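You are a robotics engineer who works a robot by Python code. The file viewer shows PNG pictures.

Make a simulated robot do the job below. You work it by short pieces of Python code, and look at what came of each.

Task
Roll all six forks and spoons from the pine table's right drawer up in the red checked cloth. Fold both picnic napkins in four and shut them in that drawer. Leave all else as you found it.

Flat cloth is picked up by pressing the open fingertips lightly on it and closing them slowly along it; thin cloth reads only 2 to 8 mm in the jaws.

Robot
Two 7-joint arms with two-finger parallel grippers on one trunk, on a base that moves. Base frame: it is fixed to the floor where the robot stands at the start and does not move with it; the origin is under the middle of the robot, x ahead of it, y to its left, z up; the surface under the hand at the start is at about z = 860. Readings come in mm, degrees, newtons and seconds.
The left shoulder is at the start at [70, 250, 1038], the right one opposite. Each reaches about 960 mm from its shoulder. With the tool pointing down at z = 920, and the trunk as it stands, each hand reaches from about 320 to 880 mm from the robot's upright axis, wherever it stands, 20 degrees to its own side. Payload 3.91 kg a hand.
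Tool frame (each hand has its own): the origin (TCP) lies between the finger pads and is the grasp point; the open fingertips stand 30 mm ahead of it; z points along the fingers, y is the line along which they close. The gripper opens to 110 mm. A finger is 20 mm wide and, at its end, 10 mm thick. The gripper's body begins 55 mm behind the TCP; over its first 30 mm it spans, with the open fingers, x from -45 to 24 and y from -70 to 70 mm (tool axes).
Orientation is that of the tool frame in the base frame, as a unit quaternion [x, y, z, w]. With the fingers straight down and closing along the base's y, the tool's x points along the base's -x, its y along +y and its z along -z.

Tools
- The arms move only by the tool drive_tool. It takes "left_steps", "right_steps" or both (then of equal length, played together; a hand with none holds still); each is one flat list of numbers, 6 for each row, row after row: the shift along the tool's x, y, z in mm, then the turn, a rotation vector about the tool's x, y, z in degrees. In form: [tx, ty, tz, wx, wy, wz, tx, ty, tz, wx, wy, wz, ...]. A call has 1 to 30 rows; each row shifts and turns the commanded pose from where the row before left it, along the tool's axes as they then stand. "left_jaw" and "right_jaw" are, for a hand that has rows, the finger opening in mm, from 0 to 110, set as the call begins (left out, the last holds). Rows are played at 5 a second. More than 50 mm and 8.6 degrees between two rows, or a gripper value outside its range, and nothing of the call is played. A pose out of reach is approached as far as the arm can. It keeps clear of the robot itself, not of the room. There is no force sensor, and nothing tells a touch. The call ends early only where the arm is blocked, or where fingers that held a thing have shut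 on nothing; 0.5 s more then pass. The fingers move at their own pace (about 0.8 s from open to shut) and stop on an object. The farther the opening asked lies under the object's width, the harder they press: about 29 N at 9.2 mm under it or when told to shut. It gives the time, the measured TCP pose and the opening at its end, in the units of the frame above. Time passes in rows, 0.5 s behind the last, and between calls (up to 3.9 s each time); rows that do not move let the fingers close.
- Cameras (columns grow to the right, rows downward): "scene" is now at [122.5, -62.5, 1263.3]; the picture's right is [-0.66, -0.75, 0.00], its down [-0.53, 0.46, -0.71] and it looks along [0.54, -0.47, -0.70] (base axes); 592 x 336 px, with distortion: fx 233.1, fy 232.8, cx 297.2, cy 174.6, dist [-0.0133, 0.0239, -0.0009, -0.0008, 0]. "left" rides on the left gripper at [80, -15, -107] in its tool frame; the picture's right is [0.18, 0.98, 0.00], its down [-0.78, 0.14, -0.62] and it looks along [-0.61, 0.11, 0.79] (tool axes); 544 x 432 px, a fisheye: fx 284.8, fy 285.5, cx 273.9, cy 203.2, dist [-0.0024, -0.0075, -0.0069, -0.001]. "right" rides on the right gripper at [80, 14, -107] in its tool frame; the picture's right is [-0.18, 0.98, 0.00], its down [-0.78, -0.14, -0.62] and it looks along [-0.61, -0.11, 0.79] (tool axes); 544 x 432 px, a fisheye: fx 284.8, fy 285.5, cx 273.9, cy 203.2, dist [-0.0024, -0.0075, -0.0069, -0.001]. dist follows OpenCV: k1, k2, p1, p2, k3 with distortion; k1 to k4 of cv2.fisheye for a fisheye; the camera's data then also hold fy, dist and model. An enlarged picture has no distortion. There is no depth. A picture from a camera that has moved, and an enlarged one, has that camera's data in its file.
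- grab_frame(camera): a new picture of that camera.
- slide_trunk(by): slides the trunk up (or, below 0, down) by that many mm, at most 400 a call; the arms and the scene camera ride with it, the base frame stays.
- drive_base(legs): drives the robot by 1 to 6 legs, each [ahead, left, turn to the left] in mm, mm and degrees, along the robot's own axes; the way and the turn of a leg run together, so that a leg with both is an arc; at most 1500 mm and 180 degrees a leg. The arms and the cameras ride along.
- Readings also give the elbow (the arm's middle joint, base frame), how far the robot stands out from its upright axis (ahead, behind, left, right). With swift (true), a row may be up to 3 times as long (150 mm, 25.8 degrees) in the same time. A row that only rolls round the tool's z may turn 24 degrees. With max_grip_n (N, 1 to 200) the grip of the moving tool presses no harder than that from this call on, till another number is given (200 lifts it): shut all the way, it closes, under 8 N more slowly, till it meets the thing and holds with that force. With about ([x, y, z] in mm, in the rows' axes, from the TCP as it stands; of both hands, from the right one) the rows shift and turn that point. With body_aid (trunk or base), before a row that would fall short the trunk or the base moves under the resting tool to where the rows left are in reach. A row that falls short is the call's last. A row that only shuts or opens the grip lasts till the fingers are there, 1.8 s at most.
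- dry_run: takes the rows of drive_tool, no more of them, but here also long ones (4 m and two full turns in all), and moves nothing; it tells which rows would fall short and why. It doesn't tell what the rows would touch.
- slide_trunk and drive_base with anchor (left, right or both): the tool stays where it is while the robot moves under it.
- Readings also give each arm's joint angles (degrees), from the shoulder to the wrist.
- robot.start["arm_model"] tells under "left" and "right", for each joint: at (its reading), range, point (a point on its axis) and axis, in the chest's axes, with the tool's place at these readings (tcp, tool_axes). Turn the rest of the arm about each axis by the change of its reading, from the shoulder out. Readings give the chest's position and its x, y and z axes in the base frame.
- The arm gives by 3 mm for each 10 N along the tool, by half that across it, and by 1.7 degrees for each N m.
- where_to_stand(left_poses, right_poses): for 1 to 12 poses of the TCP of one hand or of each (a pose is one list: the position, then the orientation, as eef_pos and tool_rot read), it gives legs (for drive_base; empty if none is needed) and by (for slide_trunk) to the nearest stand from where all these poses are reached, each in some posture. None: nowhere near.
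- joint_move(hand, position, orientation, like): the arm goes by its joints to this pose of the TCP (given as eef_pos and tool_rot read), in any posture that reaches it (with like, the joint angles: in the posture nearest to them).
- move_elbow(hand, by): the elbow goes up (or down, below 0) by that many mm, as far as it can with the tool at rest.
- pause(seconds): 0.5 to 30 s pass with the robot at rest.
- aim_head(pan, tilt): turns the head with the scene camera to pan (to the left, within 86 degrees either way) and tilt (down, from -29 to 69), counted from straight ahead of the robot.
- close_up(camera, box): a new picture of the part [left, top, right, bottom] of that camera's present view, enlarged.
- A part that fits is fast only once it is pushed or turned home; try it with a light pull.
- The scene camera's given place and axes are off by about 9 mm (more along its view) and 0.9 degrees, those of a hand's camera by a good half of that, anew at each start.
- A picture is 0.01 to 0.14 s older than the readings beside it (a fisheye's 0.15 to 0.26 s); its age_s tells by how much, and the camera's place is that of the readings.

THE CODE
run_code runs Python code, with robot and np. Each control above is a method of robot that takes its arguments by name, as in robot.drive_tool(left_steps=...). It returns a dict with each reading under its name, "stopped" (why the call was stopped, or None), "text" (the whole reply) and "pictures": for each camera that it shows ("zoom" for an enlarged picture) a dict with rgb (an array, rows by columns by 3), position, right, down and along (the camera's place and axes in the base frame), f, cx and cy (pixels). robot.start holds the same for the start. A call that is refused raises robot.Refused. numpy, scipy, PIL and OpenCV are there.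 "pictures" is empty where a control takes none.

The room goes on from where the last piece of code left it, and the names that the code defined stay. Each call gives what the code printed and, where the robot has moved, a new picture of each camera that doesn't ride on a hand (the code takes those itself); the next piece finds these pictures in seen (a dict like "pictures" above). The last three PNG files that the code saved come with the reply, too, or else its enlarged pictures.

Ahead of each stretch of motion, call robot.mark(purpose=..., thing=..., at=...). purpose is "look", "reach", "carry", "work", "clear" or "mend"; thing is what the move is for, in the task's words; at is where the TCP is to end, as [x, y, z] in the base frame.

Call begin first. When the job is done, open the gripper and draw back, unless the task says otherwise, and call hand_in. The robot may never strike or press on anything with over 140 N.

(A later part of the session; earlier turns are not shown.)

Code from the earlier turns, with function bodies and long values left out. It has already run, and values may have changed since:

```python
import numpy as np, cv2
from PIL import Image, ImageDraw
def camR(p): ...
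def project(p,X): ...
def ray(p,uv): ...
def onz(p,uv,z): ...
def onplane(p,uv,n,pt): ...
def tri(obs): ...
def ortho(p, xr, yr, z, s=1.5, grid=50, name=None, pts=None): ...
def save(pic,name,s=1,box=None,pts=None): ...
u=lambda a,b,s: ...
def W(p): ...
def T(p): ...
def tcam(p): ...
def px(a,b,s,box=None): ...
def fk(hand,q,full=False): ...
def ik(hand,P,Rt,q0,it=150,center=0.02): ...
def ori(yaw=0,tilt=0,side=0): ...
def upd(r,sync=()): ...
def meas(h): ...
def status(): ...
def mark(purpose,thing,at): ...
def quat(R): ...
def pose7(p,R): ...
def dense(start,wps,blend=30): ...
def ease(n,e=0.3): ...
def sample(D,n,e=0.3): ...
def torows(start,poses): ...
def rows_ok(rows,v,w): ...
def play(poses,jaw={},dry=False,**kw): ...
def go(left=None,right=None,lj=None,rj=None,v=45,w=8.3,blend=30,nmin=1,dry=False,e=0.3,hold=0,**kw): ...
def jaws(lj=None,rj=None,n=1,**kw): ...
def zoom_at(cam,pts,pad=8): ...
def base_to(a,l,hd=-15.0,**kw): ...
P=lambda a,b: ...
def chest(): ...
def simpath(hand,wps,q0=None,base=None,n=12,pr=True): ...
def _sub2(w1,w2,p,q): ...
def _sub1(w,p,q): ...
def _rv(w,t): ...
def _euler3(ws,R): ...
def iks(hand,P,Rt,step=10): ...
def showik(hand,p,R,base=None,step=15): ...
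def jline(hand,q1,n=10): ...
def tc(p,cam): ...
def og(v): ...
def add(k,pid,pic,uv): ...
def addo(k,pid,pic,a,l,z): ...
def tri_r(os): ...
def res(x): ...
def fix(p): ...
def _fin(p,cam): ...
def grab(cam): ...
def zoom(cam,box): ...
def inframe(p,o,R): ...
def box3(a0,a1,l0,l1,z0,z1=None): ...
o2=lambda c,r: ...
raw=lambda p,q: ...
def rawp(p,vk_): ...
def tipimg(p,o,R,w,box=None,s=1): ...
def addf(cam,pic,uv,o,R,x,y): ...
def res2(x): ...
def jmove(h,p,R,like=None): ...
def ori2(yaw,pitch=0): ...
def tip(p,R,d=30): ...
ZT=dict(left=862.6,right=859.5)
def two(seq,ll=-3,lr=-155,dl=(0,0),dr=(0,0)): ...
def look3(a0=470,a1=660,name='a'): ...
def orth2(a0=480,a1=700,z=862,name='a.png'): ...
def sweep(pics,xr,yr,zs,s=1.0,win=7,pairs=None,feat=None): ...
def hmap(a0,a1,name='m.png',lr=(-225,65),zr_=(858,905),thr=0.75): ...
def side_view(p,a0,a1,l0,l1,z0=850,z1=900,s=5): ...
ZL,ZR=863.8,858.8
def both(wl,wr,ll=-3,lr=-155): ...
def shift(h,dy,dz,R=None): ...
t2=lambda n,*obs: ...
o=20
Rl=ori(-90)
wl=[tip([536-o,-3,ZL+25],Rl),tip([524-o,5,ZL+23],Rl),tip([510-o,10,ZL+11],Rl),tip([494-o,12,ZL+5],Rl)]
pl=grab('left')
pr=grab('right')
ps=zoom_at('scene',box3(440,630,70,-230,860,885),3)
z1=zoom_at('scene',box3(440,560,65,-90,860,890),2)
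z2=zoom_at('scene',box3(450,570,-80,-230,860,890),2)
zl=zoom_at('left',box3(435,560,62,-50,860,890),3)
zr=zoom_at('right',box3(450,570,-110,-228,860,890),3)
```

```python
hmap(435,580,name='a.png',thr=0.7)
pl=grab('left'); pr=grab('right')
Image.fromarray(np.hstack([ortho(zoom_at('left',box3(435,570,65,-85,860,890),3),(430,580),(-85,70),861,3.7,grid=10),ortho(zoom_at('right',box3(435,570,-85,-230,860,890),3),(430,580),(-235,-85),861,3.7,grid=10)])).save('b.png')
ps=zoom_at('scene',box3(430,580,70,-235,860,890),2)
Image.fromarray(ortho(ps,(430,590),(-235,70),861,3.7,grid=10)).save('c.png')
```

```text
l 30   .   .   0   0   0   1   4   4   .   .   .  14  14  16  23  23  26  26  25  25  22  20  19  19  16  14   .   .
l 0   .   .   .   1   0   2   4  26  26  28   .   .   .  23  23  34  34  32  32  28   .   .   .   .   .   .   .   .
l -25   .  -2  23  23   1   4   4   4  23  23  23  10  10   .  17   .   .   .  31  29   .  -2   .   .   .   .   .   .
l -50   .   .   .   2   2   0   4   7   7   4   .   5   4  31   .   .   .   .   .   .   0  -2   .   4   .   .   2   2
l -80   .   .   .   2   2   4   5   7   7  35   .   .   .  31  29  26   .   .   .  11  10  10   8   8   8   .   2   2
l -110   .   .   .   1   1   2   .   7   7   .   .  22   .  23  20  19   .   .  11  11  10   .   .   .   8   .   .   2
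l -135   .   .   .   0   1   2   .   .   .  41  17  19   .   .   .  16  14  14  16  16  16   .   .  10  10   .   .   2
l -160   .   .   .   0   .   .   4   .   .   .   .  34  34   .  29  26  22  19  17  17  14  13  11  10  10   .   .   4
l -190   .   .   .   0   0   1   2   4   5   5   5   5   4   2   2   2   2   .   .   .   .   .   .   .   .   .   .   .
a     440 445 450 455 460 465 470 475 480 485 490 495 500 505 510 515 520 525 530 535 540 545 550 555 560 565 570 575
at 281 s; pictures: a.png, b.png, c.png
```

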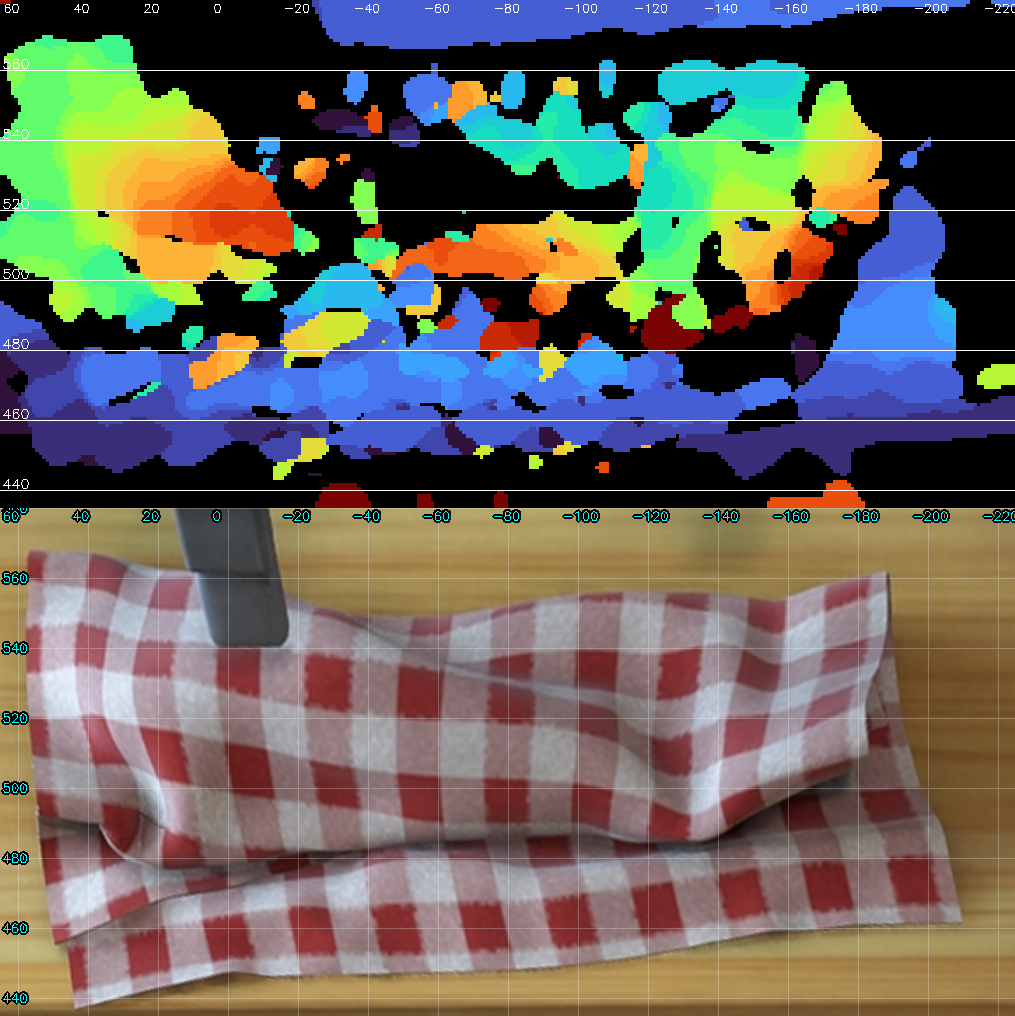

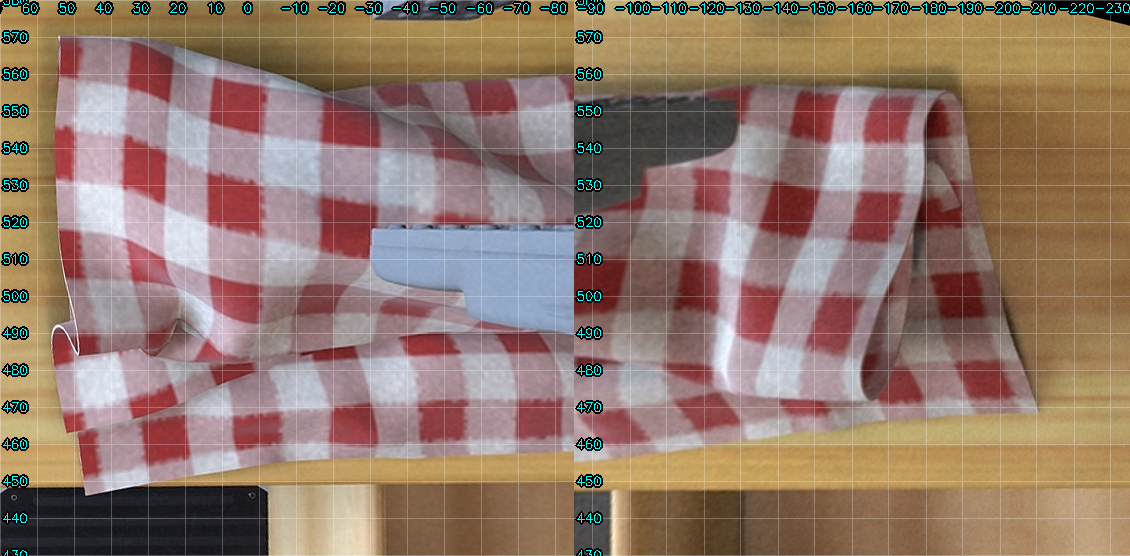

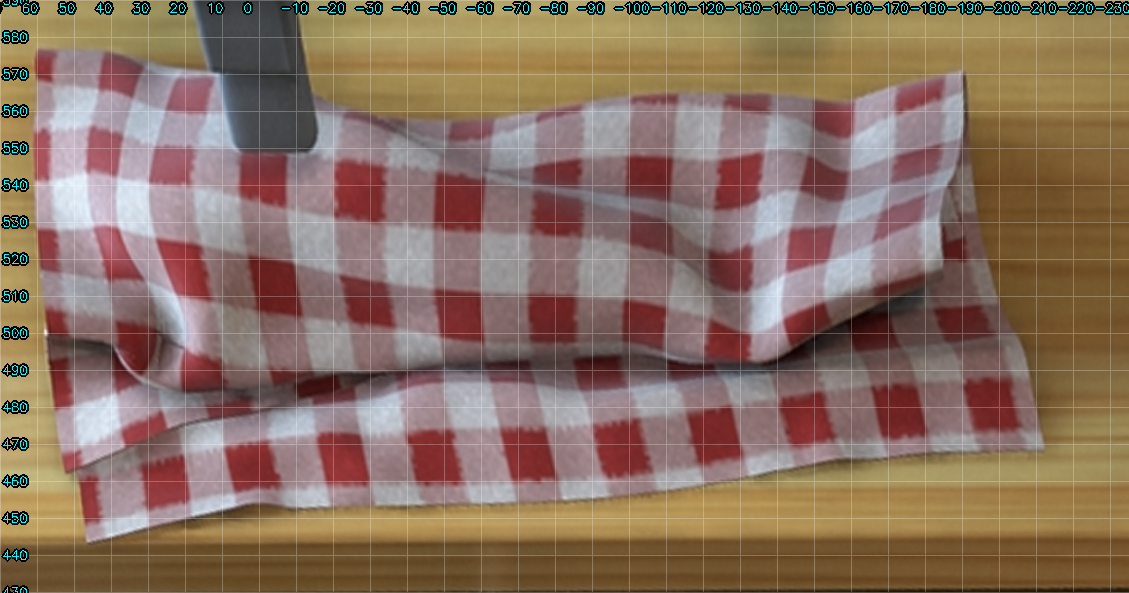

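```python
TL=8; s8,c8=np.sin(np.radians(TL)),np.cos(np.radians(TL))
LL,LR=-12,-138
def pin(h,an,w,press=2.0,up=0):
    l=LL if h=='left' else LR
    return tip([an+w/2*c8,l,ZT[h]-press+(w/2+7)*s8+up],ori(-90 if h=='left' else 90,TL))
AN={'left':469,'right':476.5}
mark('reach','red checked cloth',[472,-138,888])
wl=[pin('left',AN['left']-3,0,up=55),pin('left',AN['left'],0,up=10),pin('left',AN['left'],0)]
wr=[pin('right',AN['right']-4,0,up=55),pin('right',AN['right'],0,up=10),pin('right',AN['right'],0)]
r=go(left=wl,right=wr,dry=True)
assert 'every row' in r['text']
go(left=wl[:2],right=wr[:2],lj=0,rj=0,v=30,blend=15)
go(left=wl[2:],right=wr[2:],v=10)
status()
ps=zoom_at('scene',box3(440,590,70,-230,860,885),3); save(ps,'a.png',2)
zl=zoom_at('left',box3(440,560,62,-50,860,890),3); save(zl,'b.png',1.8)
zr=zoom_at('right',box3(450,570,-110,-218,860,890),3); save(zr,'c.png',1.8)
```

```text
DRY every row is in reach
left T [464.9 -11.5 893.6] z [ 0.14 -0.   -0.99] y [ 0.99 -0.    0.14] w 0.0 err [0.1 0.5 2.3] 0.2 q [  99.   27. -114.  120.   78.  -69.    5.] elb [ 427.  334. 1219.]
right T [ 469.9 -137.1  890.3] z [ 0.14 -0.   -0.99] y [-0.99  0.   -0.14] w 0.0 err [-2.4  0.9  2.1] 0.2 q [ 100.   24. -115.  118.   80.  -68.    6.] elb [ 433. -478. 1224.]
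base T [ -3.  -79.4] -15.4 chest z 1166.9 clock 283.7 stopped None out [520.0, 290.0, 490.0, 480.0]
at 284 s; pictures: scene, a.png, b.png, c.png
```

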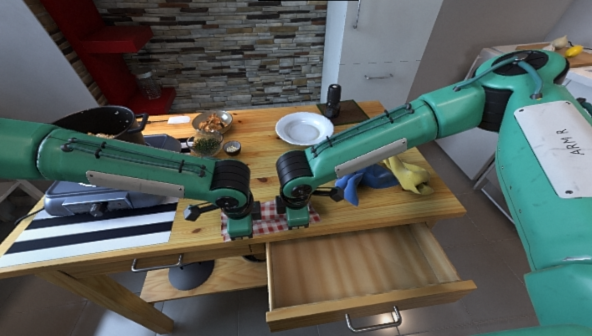

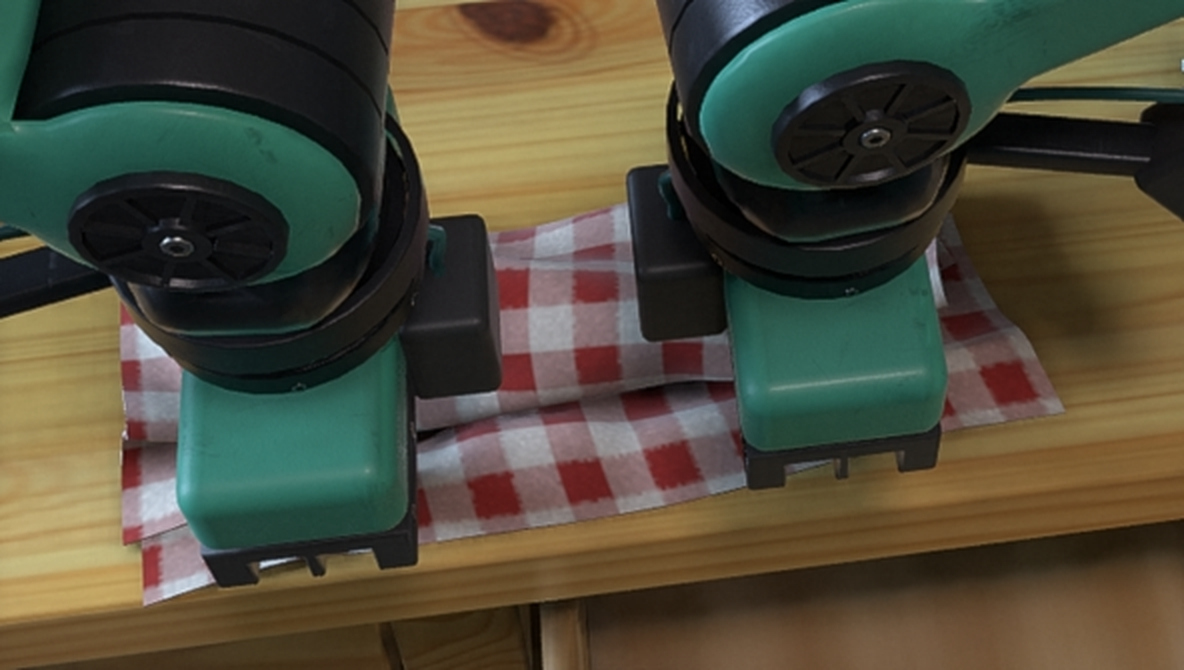

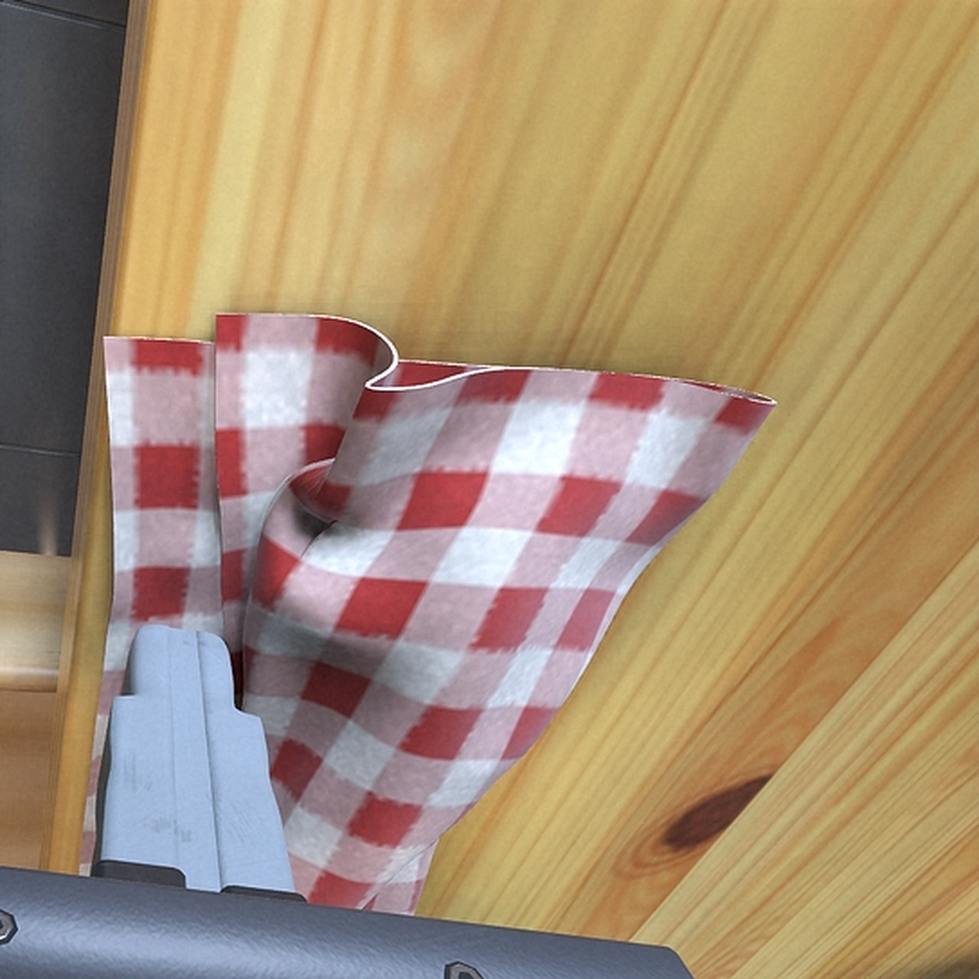

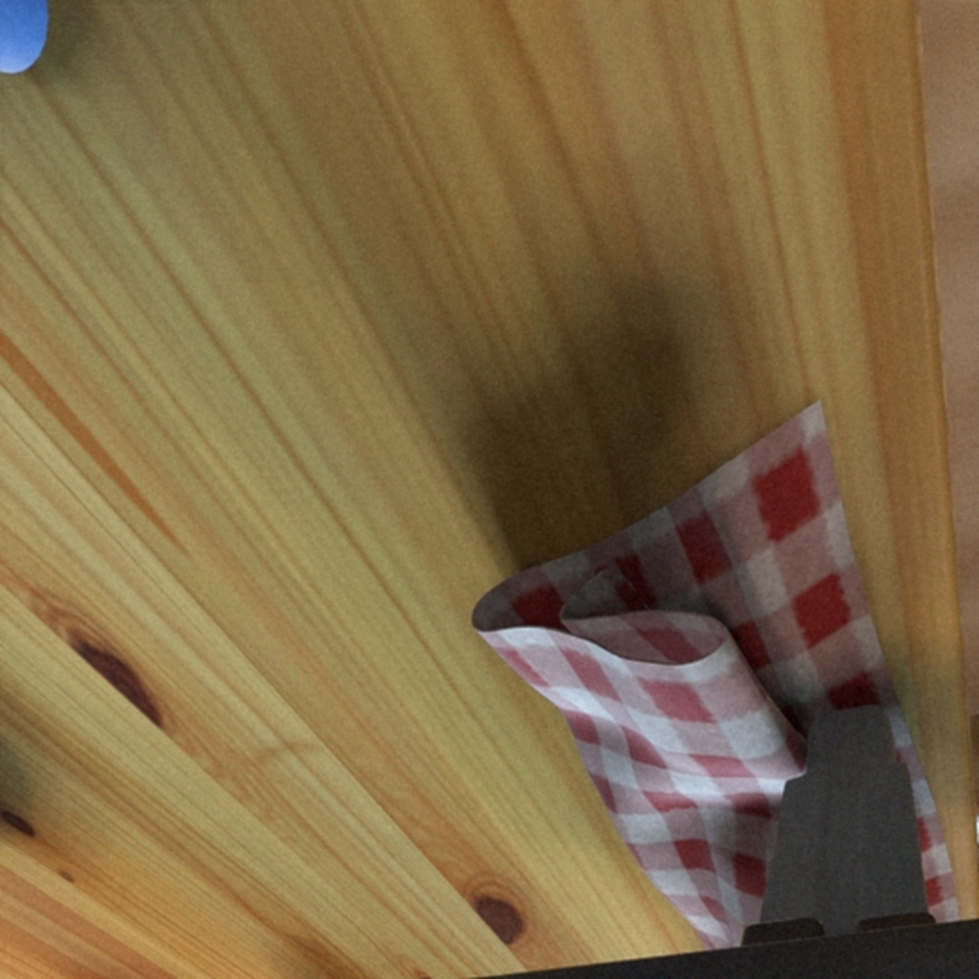

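```python
mark('work','red checked cloth',[488,-138,890])
for w in (12,22,32):
    go(left=[pin('left',AN['left'],w)],right=[pin('right',AN['right'],w)],lj=w,rj=w,v=10)
status()
ps=zoom_at('scene',box3(440,600,70,-230,860,885),3); save(ps,'a.png',2)
zl=zoom_at('left',box3(440,580,62,-50,860,890),3); save(zl,'b.png',1.8)
zr=zoom_at('right',box3(450,580,-110,-218,860,890),3); save(zr,'c.png',1.8)
```

```text
left T [480.3 -11.3 896. ] z [ 0.14 -0.   -0.99] y [0.99 0.   0.14] w 32.0 err [-0.4  0.7  2.5] 0.2 q [ 100.   27. -114.  118.   80.  -68.    3.] elb [ 427.  333. 1222.]
right T [ 485.7 -137.9  892.5] z [ 0.14 -0.   -0.99] y [-0.99  0.   -0.14] w 32.2 err [-2.4  0.1  2.1] 0.2 q [ 101.   24. -115.  116.   81.  -67.    3.] elb [ 432. -477. 1227.]
base T [ -3.  -79.4] -15.4 chest z 1166.4 clock 285.9 stopped None out [540.0, 290.0, 490.0, 480.0]
at 286 s; pictures: scene, a.png, b.png, c.png
```

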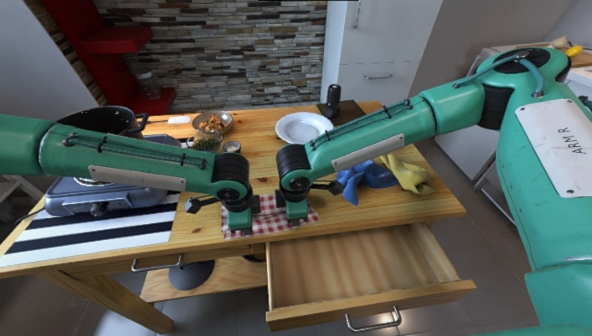

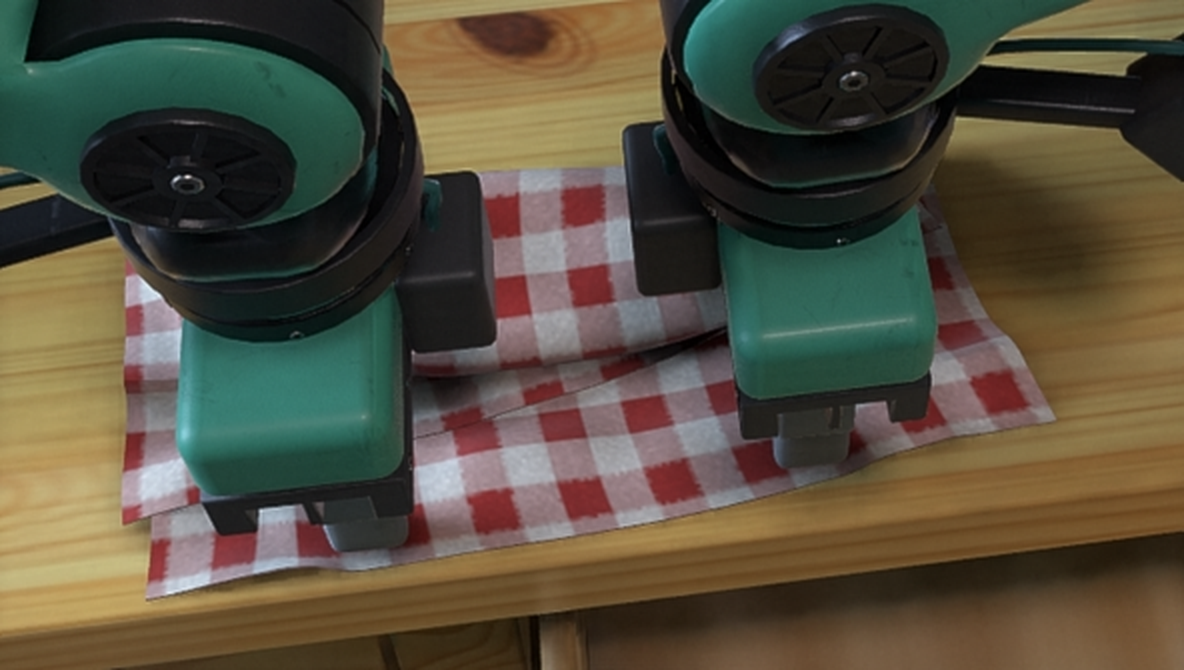

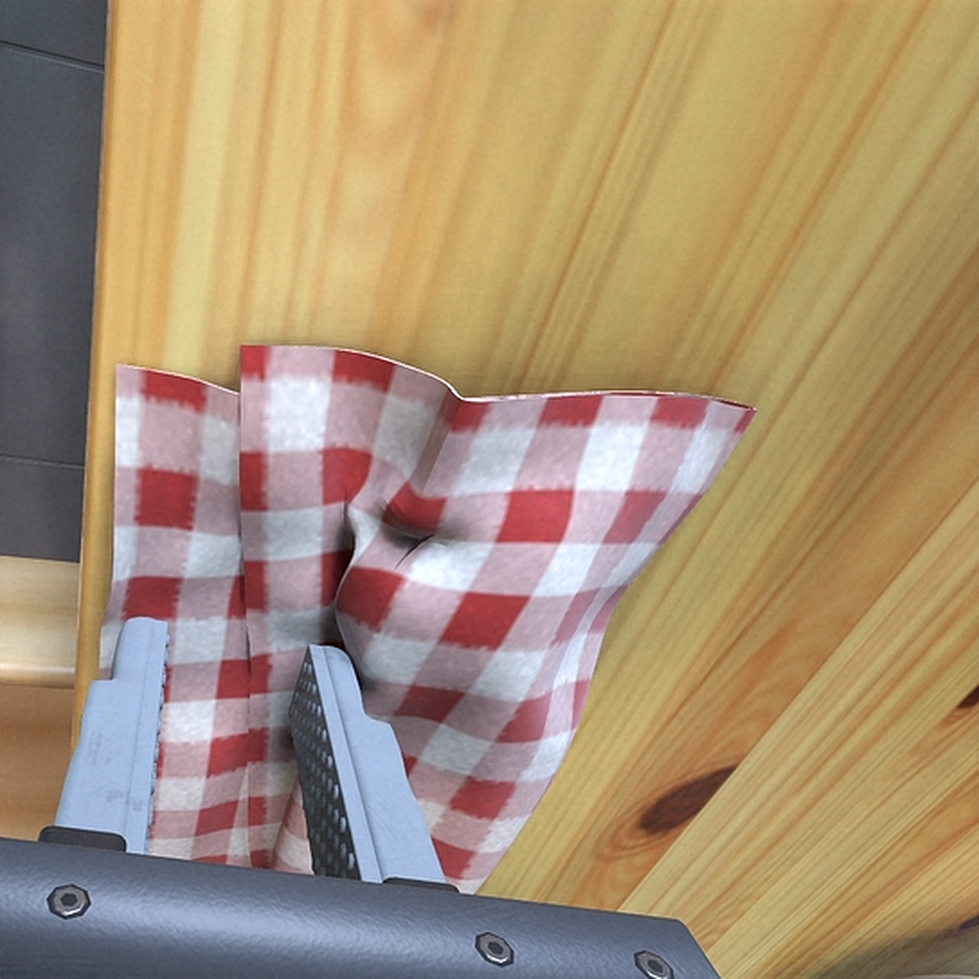

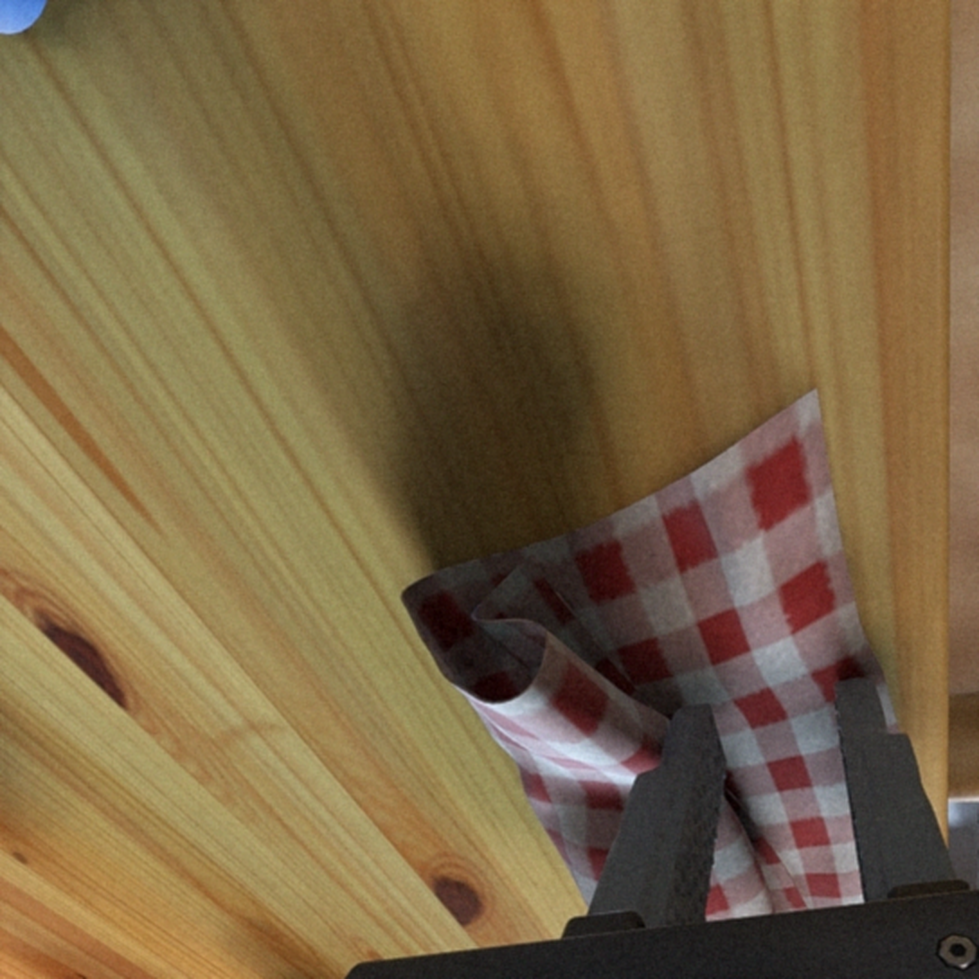

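```python
mark('mend','red checked cloth',[505,-138,895])
for w in (43,54,65):
    go(left=[pin('left',AN['left'],w)],right=[pin('right',AN['right'],w)],lj=w,rj=w,v=10)
status()
def look(a0,a1):
    global ps,zl,zr
    ps=zoom_at('scene',box3(a0,a1,70,-225,860,885),3); save(ps,'a.png',2)
    zl=zoom_at('left',box3(a0+10,a1,62,-50,860,890),3); save(zl,'b.png',1.8)
    zr=zoom_at('right',box3(a0+20,a1,-110,-210,860,890),3); save(zr,'c.png',1.8)
look(450,620)
```

```text
left T [496.4 -11.3 898.3] z [ 0.14  0.   -0.99] y [ 0.99 -0.    0.14] w 64.6 err [-0.6  0.7  2.5] 0.3 q [ 100.   26. -114.  115.   82.  -69.   -0.] elb [ 428.  331. 1222.]
right T [ 501.5 -137.7  894.8] z [ 0.13 -0.   -0.99] y [-0.99  0.   -0.13] w 65.0 err [-3.   0.3  2.1] 0.4 q [ 100.   24. -115.  113.   83.  -67.   -0.] elb [ 432. -477. 1227.]
base T [ -3.  -79.4] -15.4 chest z 1166.4 clock 288.2 stopped None out [560.0, 290.0, 490.0, 470.0]
at 288 s; pictures: scene, a.png, b.png, c.png
```

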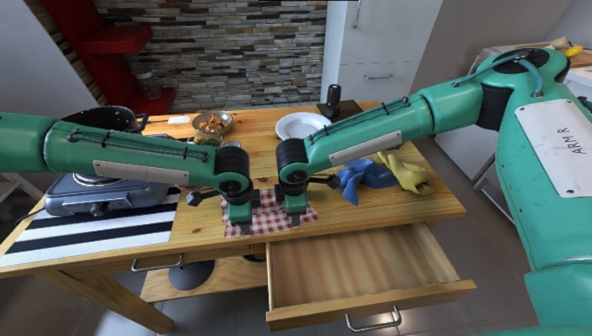

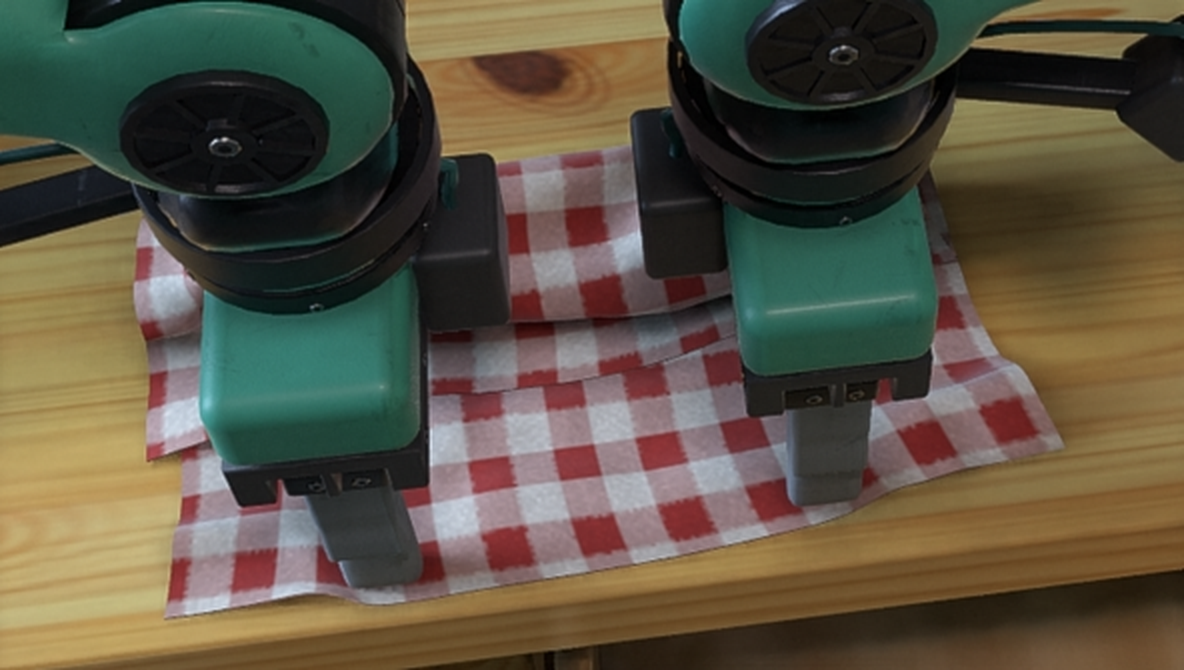

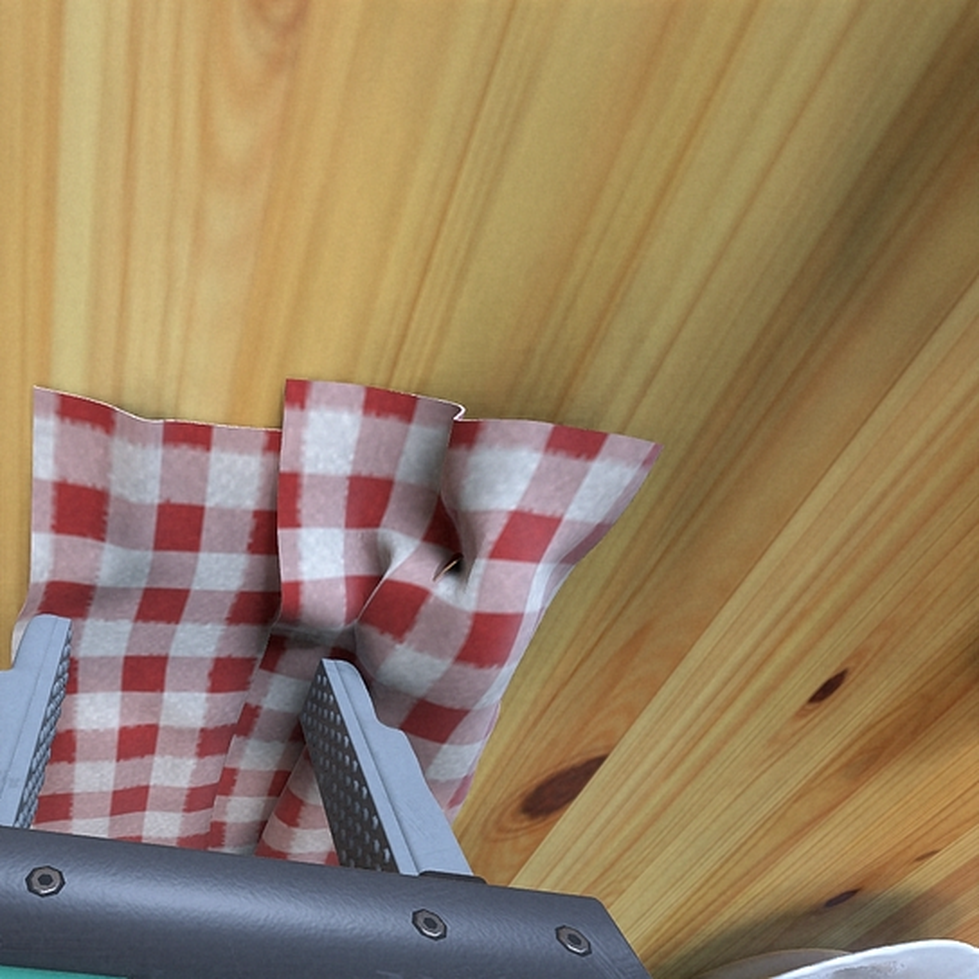

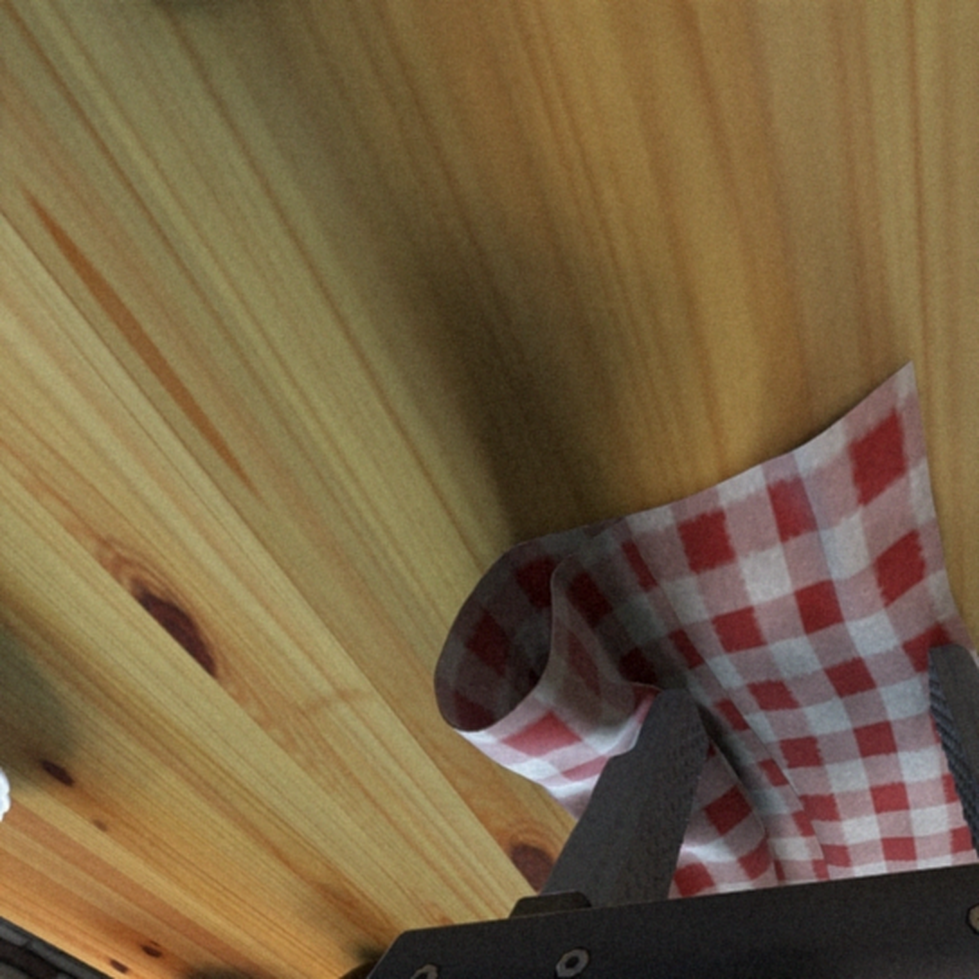

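```python
X=onz(zl,px(447,570,1.8),880); print(X)
z3=zoom_at('left',box3(X[0]-18,X[0]+18,X[1]+18,X[1]-18,880),2); save(z3,'c.png',1.6)
hmap(480,620,name='a.png',thr=0.7,zr_=(858,912))
Image.fromarray(np.hstack([ortho(zoom_at('left',box3(445,620,65,-85,860,890),3),(440,630),(-85,70),861,3.7,grid=10),ortho(zoom_at('right',box3(445,620,-85,-230,860,890),3),(440,630),(-235,-85),861,3.7,grid=10)])).save('b.png')
```

```text
[550.5673912   28.79310445 880.        ]
l 30   0  -2   .   .   .   .  25  23   .   .   .   .   .   .   .   .   .   .   .   .   .   .   .   .   .   .   .
l 0   .   .   .   .   .   .   .   .   .   .   .   .   .   .   .   .   .   .   .   .   .   .   .   .   .   .   .
l -25  -2   .   .   .   .   .   .   .   .   .   .   .   .   .   .   .   .   .   .   .   .   .  41  37  32   .   .
l -50   0   0  -2  -2   0   0   0  -2  -2  -2   0   0  11   .   .   .   .   .   .   .   .   .   .   .   .   .   .
l -80   0  -2  -2   1  -2   0  -2  -2  -2  -2  -2  -2   .   .   .  14  14   .   .   .   .   .   .   .   .   .   .
l -110   1   0  32   5  23  26   .   .  37  37  38  38  38   .   .   .   .   .   .   .   .   .   .   .   .   .   .
l -135   .   .   .   .   .   .   .  13   .   .   .   .   .   .   .   .   .   .   .   .   .   .   .   .   .   .   .
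l -160   5   5   .   5   .   .   .   .   .   .   .   .   .   .   .   .   .   .   .   .   .   .   .   .   .   .   .
l -190  11  13  11   8   7   7   4   4   4   .   .   .   .   .   .   .   .   .   .   .   .   .   .   .   .   .   .
a     485 490 495 500 505 510 515 520 525 530 535 540 545 550 555 560 565 570 575 580 585 590 595 600 605 610 615
at 288 s; pictures: c.png, a.png, b.png
```

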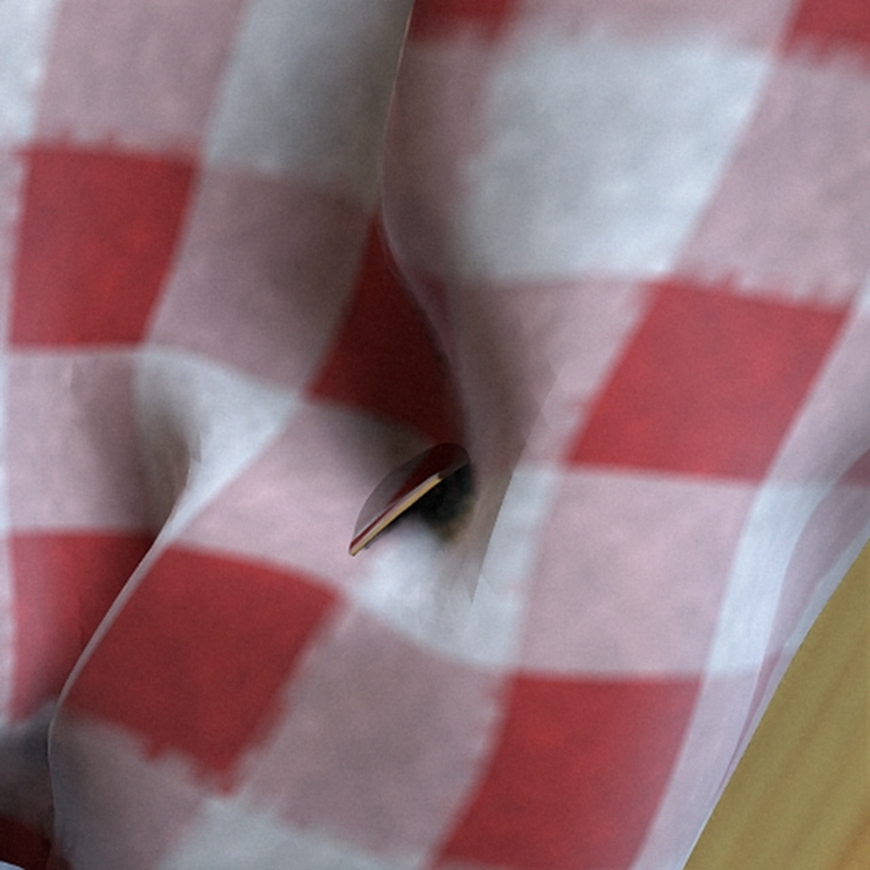

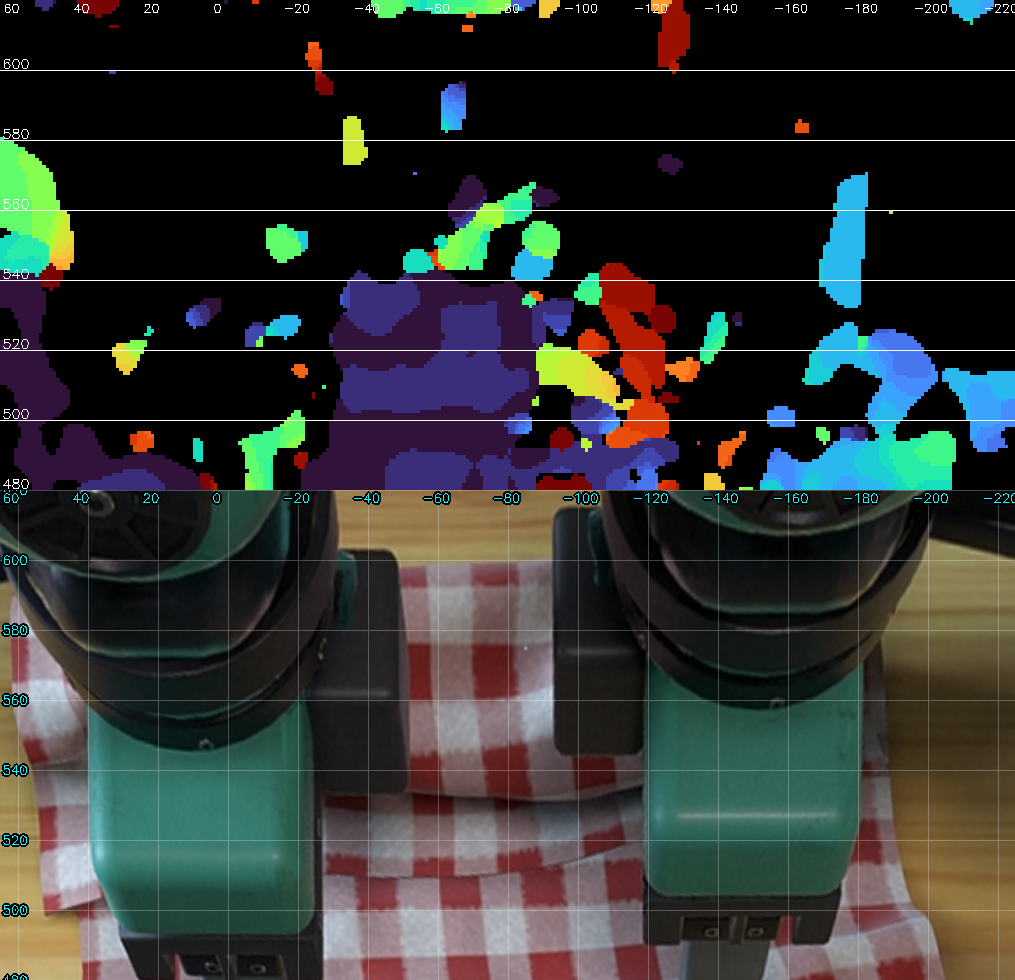

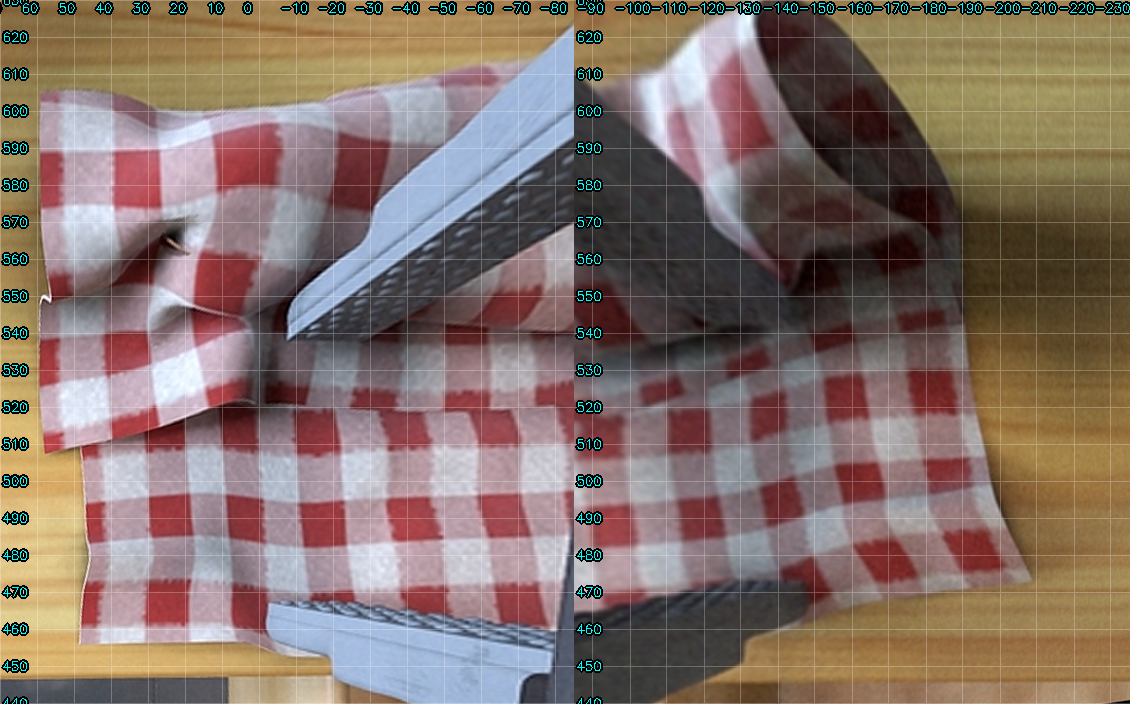

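```python
def pin(h,an,w,t=8,press=2.0,up=0):
    l=LL if h=='left' else LR; s_,c_=np.sin(np.radians(t)),np.cos(np.radians(t))
    return tip([an+w/2*c_,l,ZT[h]-press+(w/2+7)*s_+up],ori(-90 if h=='left' else 90,t))
mark('mend','red checked cloth',[515,-138,903])
for w,t in ((76,11.5),(87,14),(98,15.5)):
    go(left=[pin('left',AN['left'],w,t)],right=[pin('right',AN['right'],w,t)],lj=w,rj=w,v=12)
status()
look(450,640)
```

```text
left T [507.8 -11.3 907.1] z [ 0.26 -0.   -0.97] y [0.97 0.   0.26] w 97.4 err [-0.4  0.7  2.6] 0.7 q [ 101.   27. -114.  117.   74.  -69.    4.] elb [ 427.  332. 1229.]
right T [ 513.  -137.8  903.5] z [ 0.26  0.   -0.97] y [-0.97  0.   -0.26] w 97.4 err [-2.7  0.2  2.1] 0.7 q [ 102.   24. -116.  115.   75.  -67.    5.] elb [ 430. -478. 1234.]
base T [ -3.  -79.4] -15.4 chest z 1166.4 clock 290.9 stopped None out [580.0, 290.0, 490.0, 480.0]
at 294 s; pictures: scene, a.png, b.png, c.png
```

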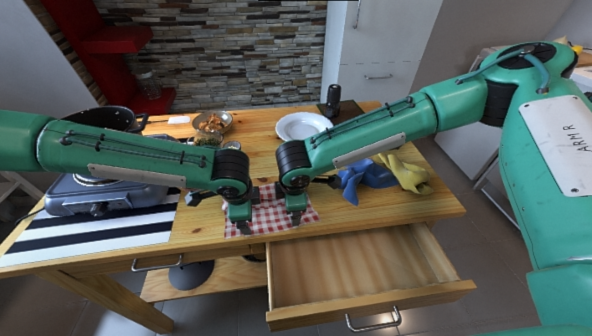

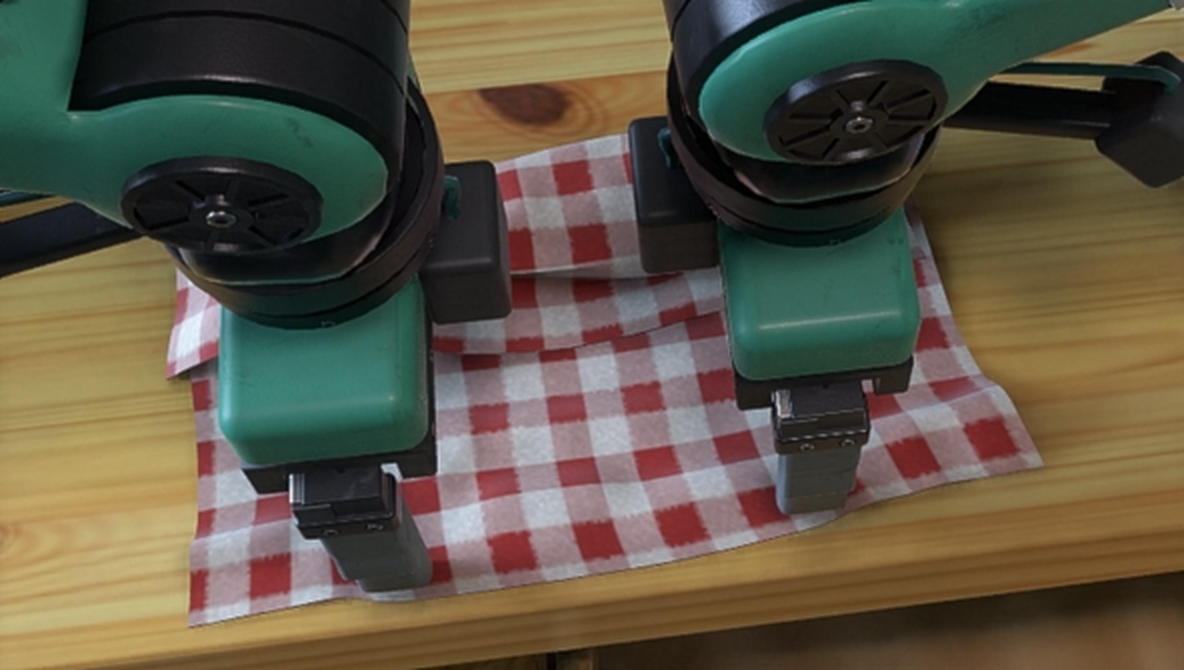

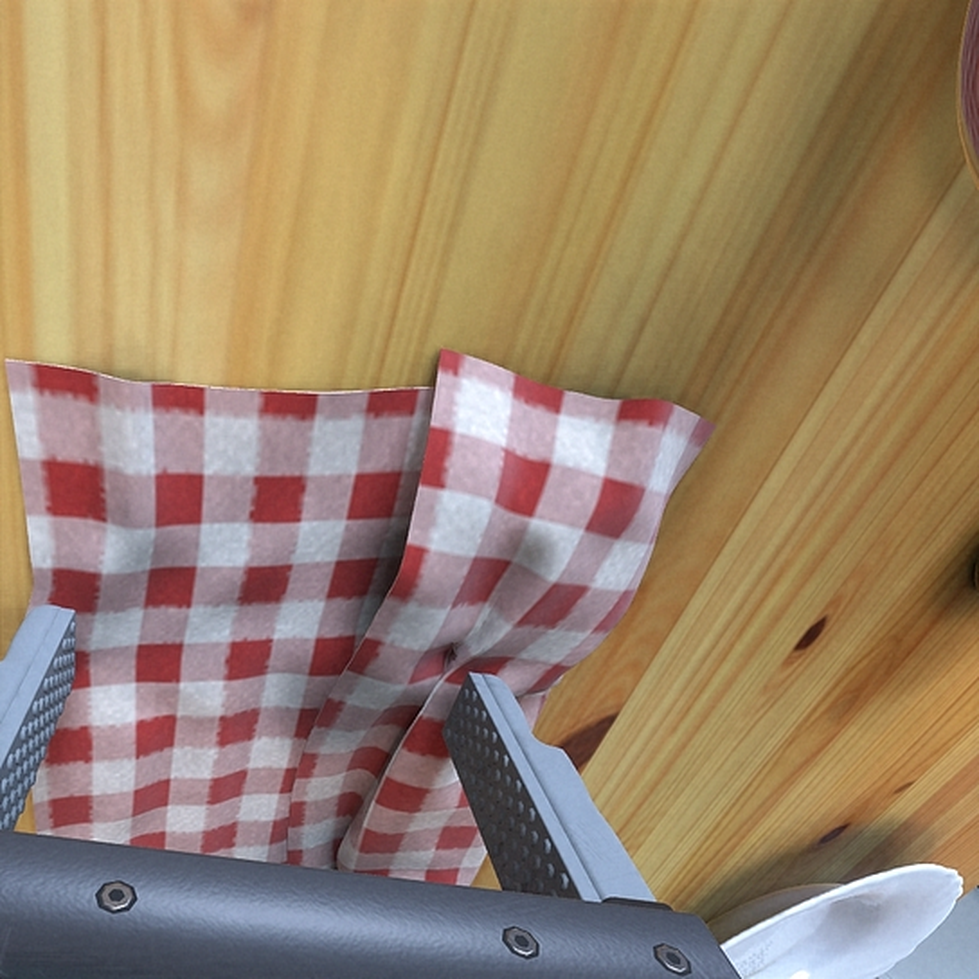

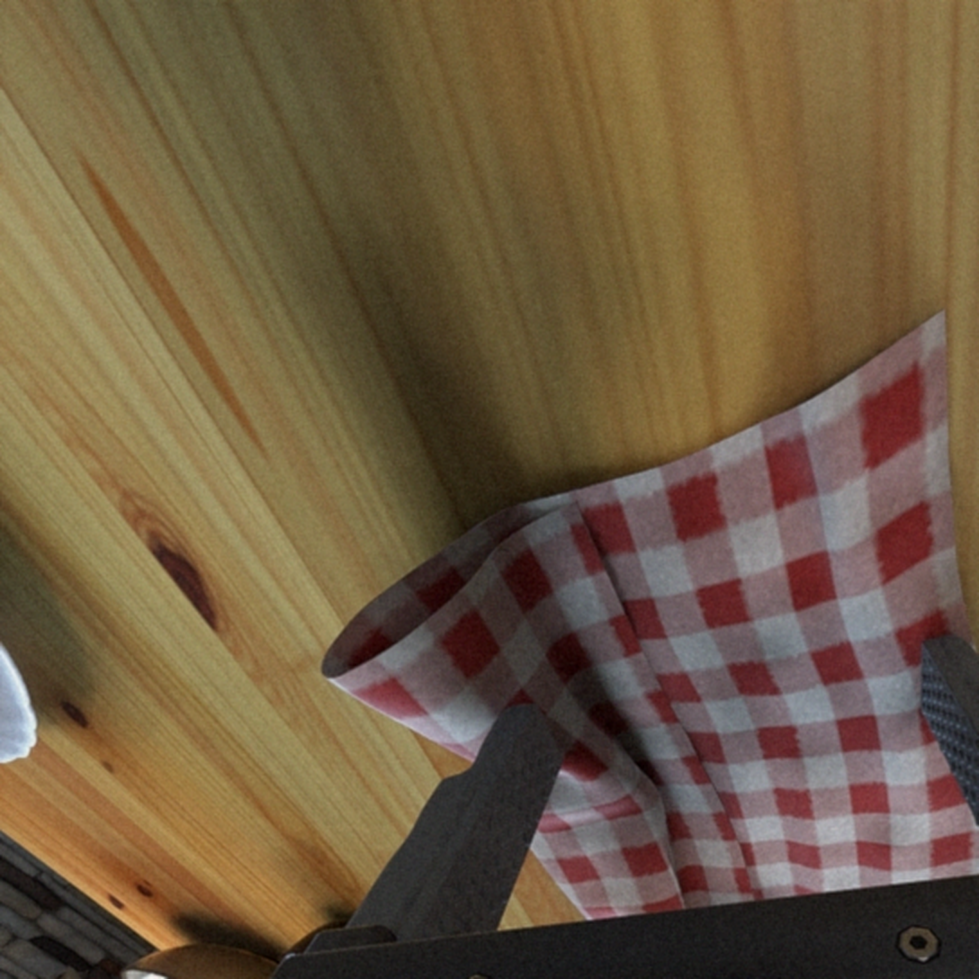

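```python
mark('reach','red checked cloth',[560,-130,945])
wl=[pin('left',AN['left'],98,15.5,up=22),tip([555,-2,ZL+62],ori(-90))]
wr=[pin('right',AN['right'],98,15.5,up=22),tip([560,-128,ZR+62],ori(90))]
go(left=wl[:1],right=wr[:1],v=25)
go(left=wl[1:],right=wr[1:],lj=0,rj=0,v=25)
status()
hmap(520,650,name='c.png',thr=0.7,zr_=(858,905))
ps=zoom_at('scene',box3(500,640,70,-205,860,885),3); save(ps,'a.png',2)
Image.fromarray(np.hstack([ortho(zoom_at('left',box3(500,640,70,-70,860,890),3),(500,650),(-70,75),861,3.9,grid=10),ortho(zoom_at('right',box3(500,640,-70,-210,860,890),3),(500,650),(-215,-70),861,3.9,grid=10)])).save('b.png')
```

```text
left T [555.4  -1.4 955.8] z [-0.01 -0.01 -1.  ] y [ 1.   -0.   -0.01] w 0.0 err [0.4 0.6 0. ] 0.5 q [ 103.   27. -109.  102.   99.  -75.  -18.] elb [ 423.  334. 1243.]
right T [ 558.  -127.9  950.9] z [-0. -0. -1.] y [-1.  0.  0.] w 0.0 err [-2.   0.1  0.1] 0.2 q [ 102.   22. -109.   99.   99.  -74.  -16.] elb [ 434. -465. 1242.]
base T [ -3.  -79.4] -15.4 chest z 1166.9 clock 296.1 stopped None out [620.0, 290.0, 490.0, 460.0]
l 30  -2  -2  -2   .  20  20  20  20  20  20  25  25  25  25  23  22   .   .   .   .   .   .   .   .  20
l 0  -2  -2  -2  19  19  20  20  19   .  25  23   .  23  20  19   .   .   .   .   .   .   .   .   .   .
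l -25   1   1   .  10   .   .   .   .   .   .   .  20  19  16  14  14  13  13   .   .   .   .   .   .   .
l -50   1   1   7   7   .   .   .   .   .   .   .   .   .   .   .   .   .   .   .   .   .   .  16  35   1
l -80   4   4   4   5   5   .   .   .   .   .   .   .   .   .   .   .   .   .   .   .   .   .   .  14  13
l -110   4   4   4   4   4   4   2   .   .   .  26   .   .  23  23  29   .   .   .   .   .   .   .   .  19
l -135   4   4   4   4   4   5   7   7   .   .   .   2   1   .   1   1   .   .   .   .   .   .   .   .   .
l -160   4   4   4   5   5   5   7   7   8   .   .   .   .   .   5   .   .   .   .   .   .   .   .   .   .
l -190   5   4   5   5   5   5   7   7   7   8   .   .   .   .   .   .   .   .   .   8  10  10   .  14  14
a     525 530 535 540 545 550 555 560 565 570 575 580 585 590 595 600 605 610 615 620 625 630 635 640 645
at 296 s; pictures: scene, c.png, a.png, b.png
```

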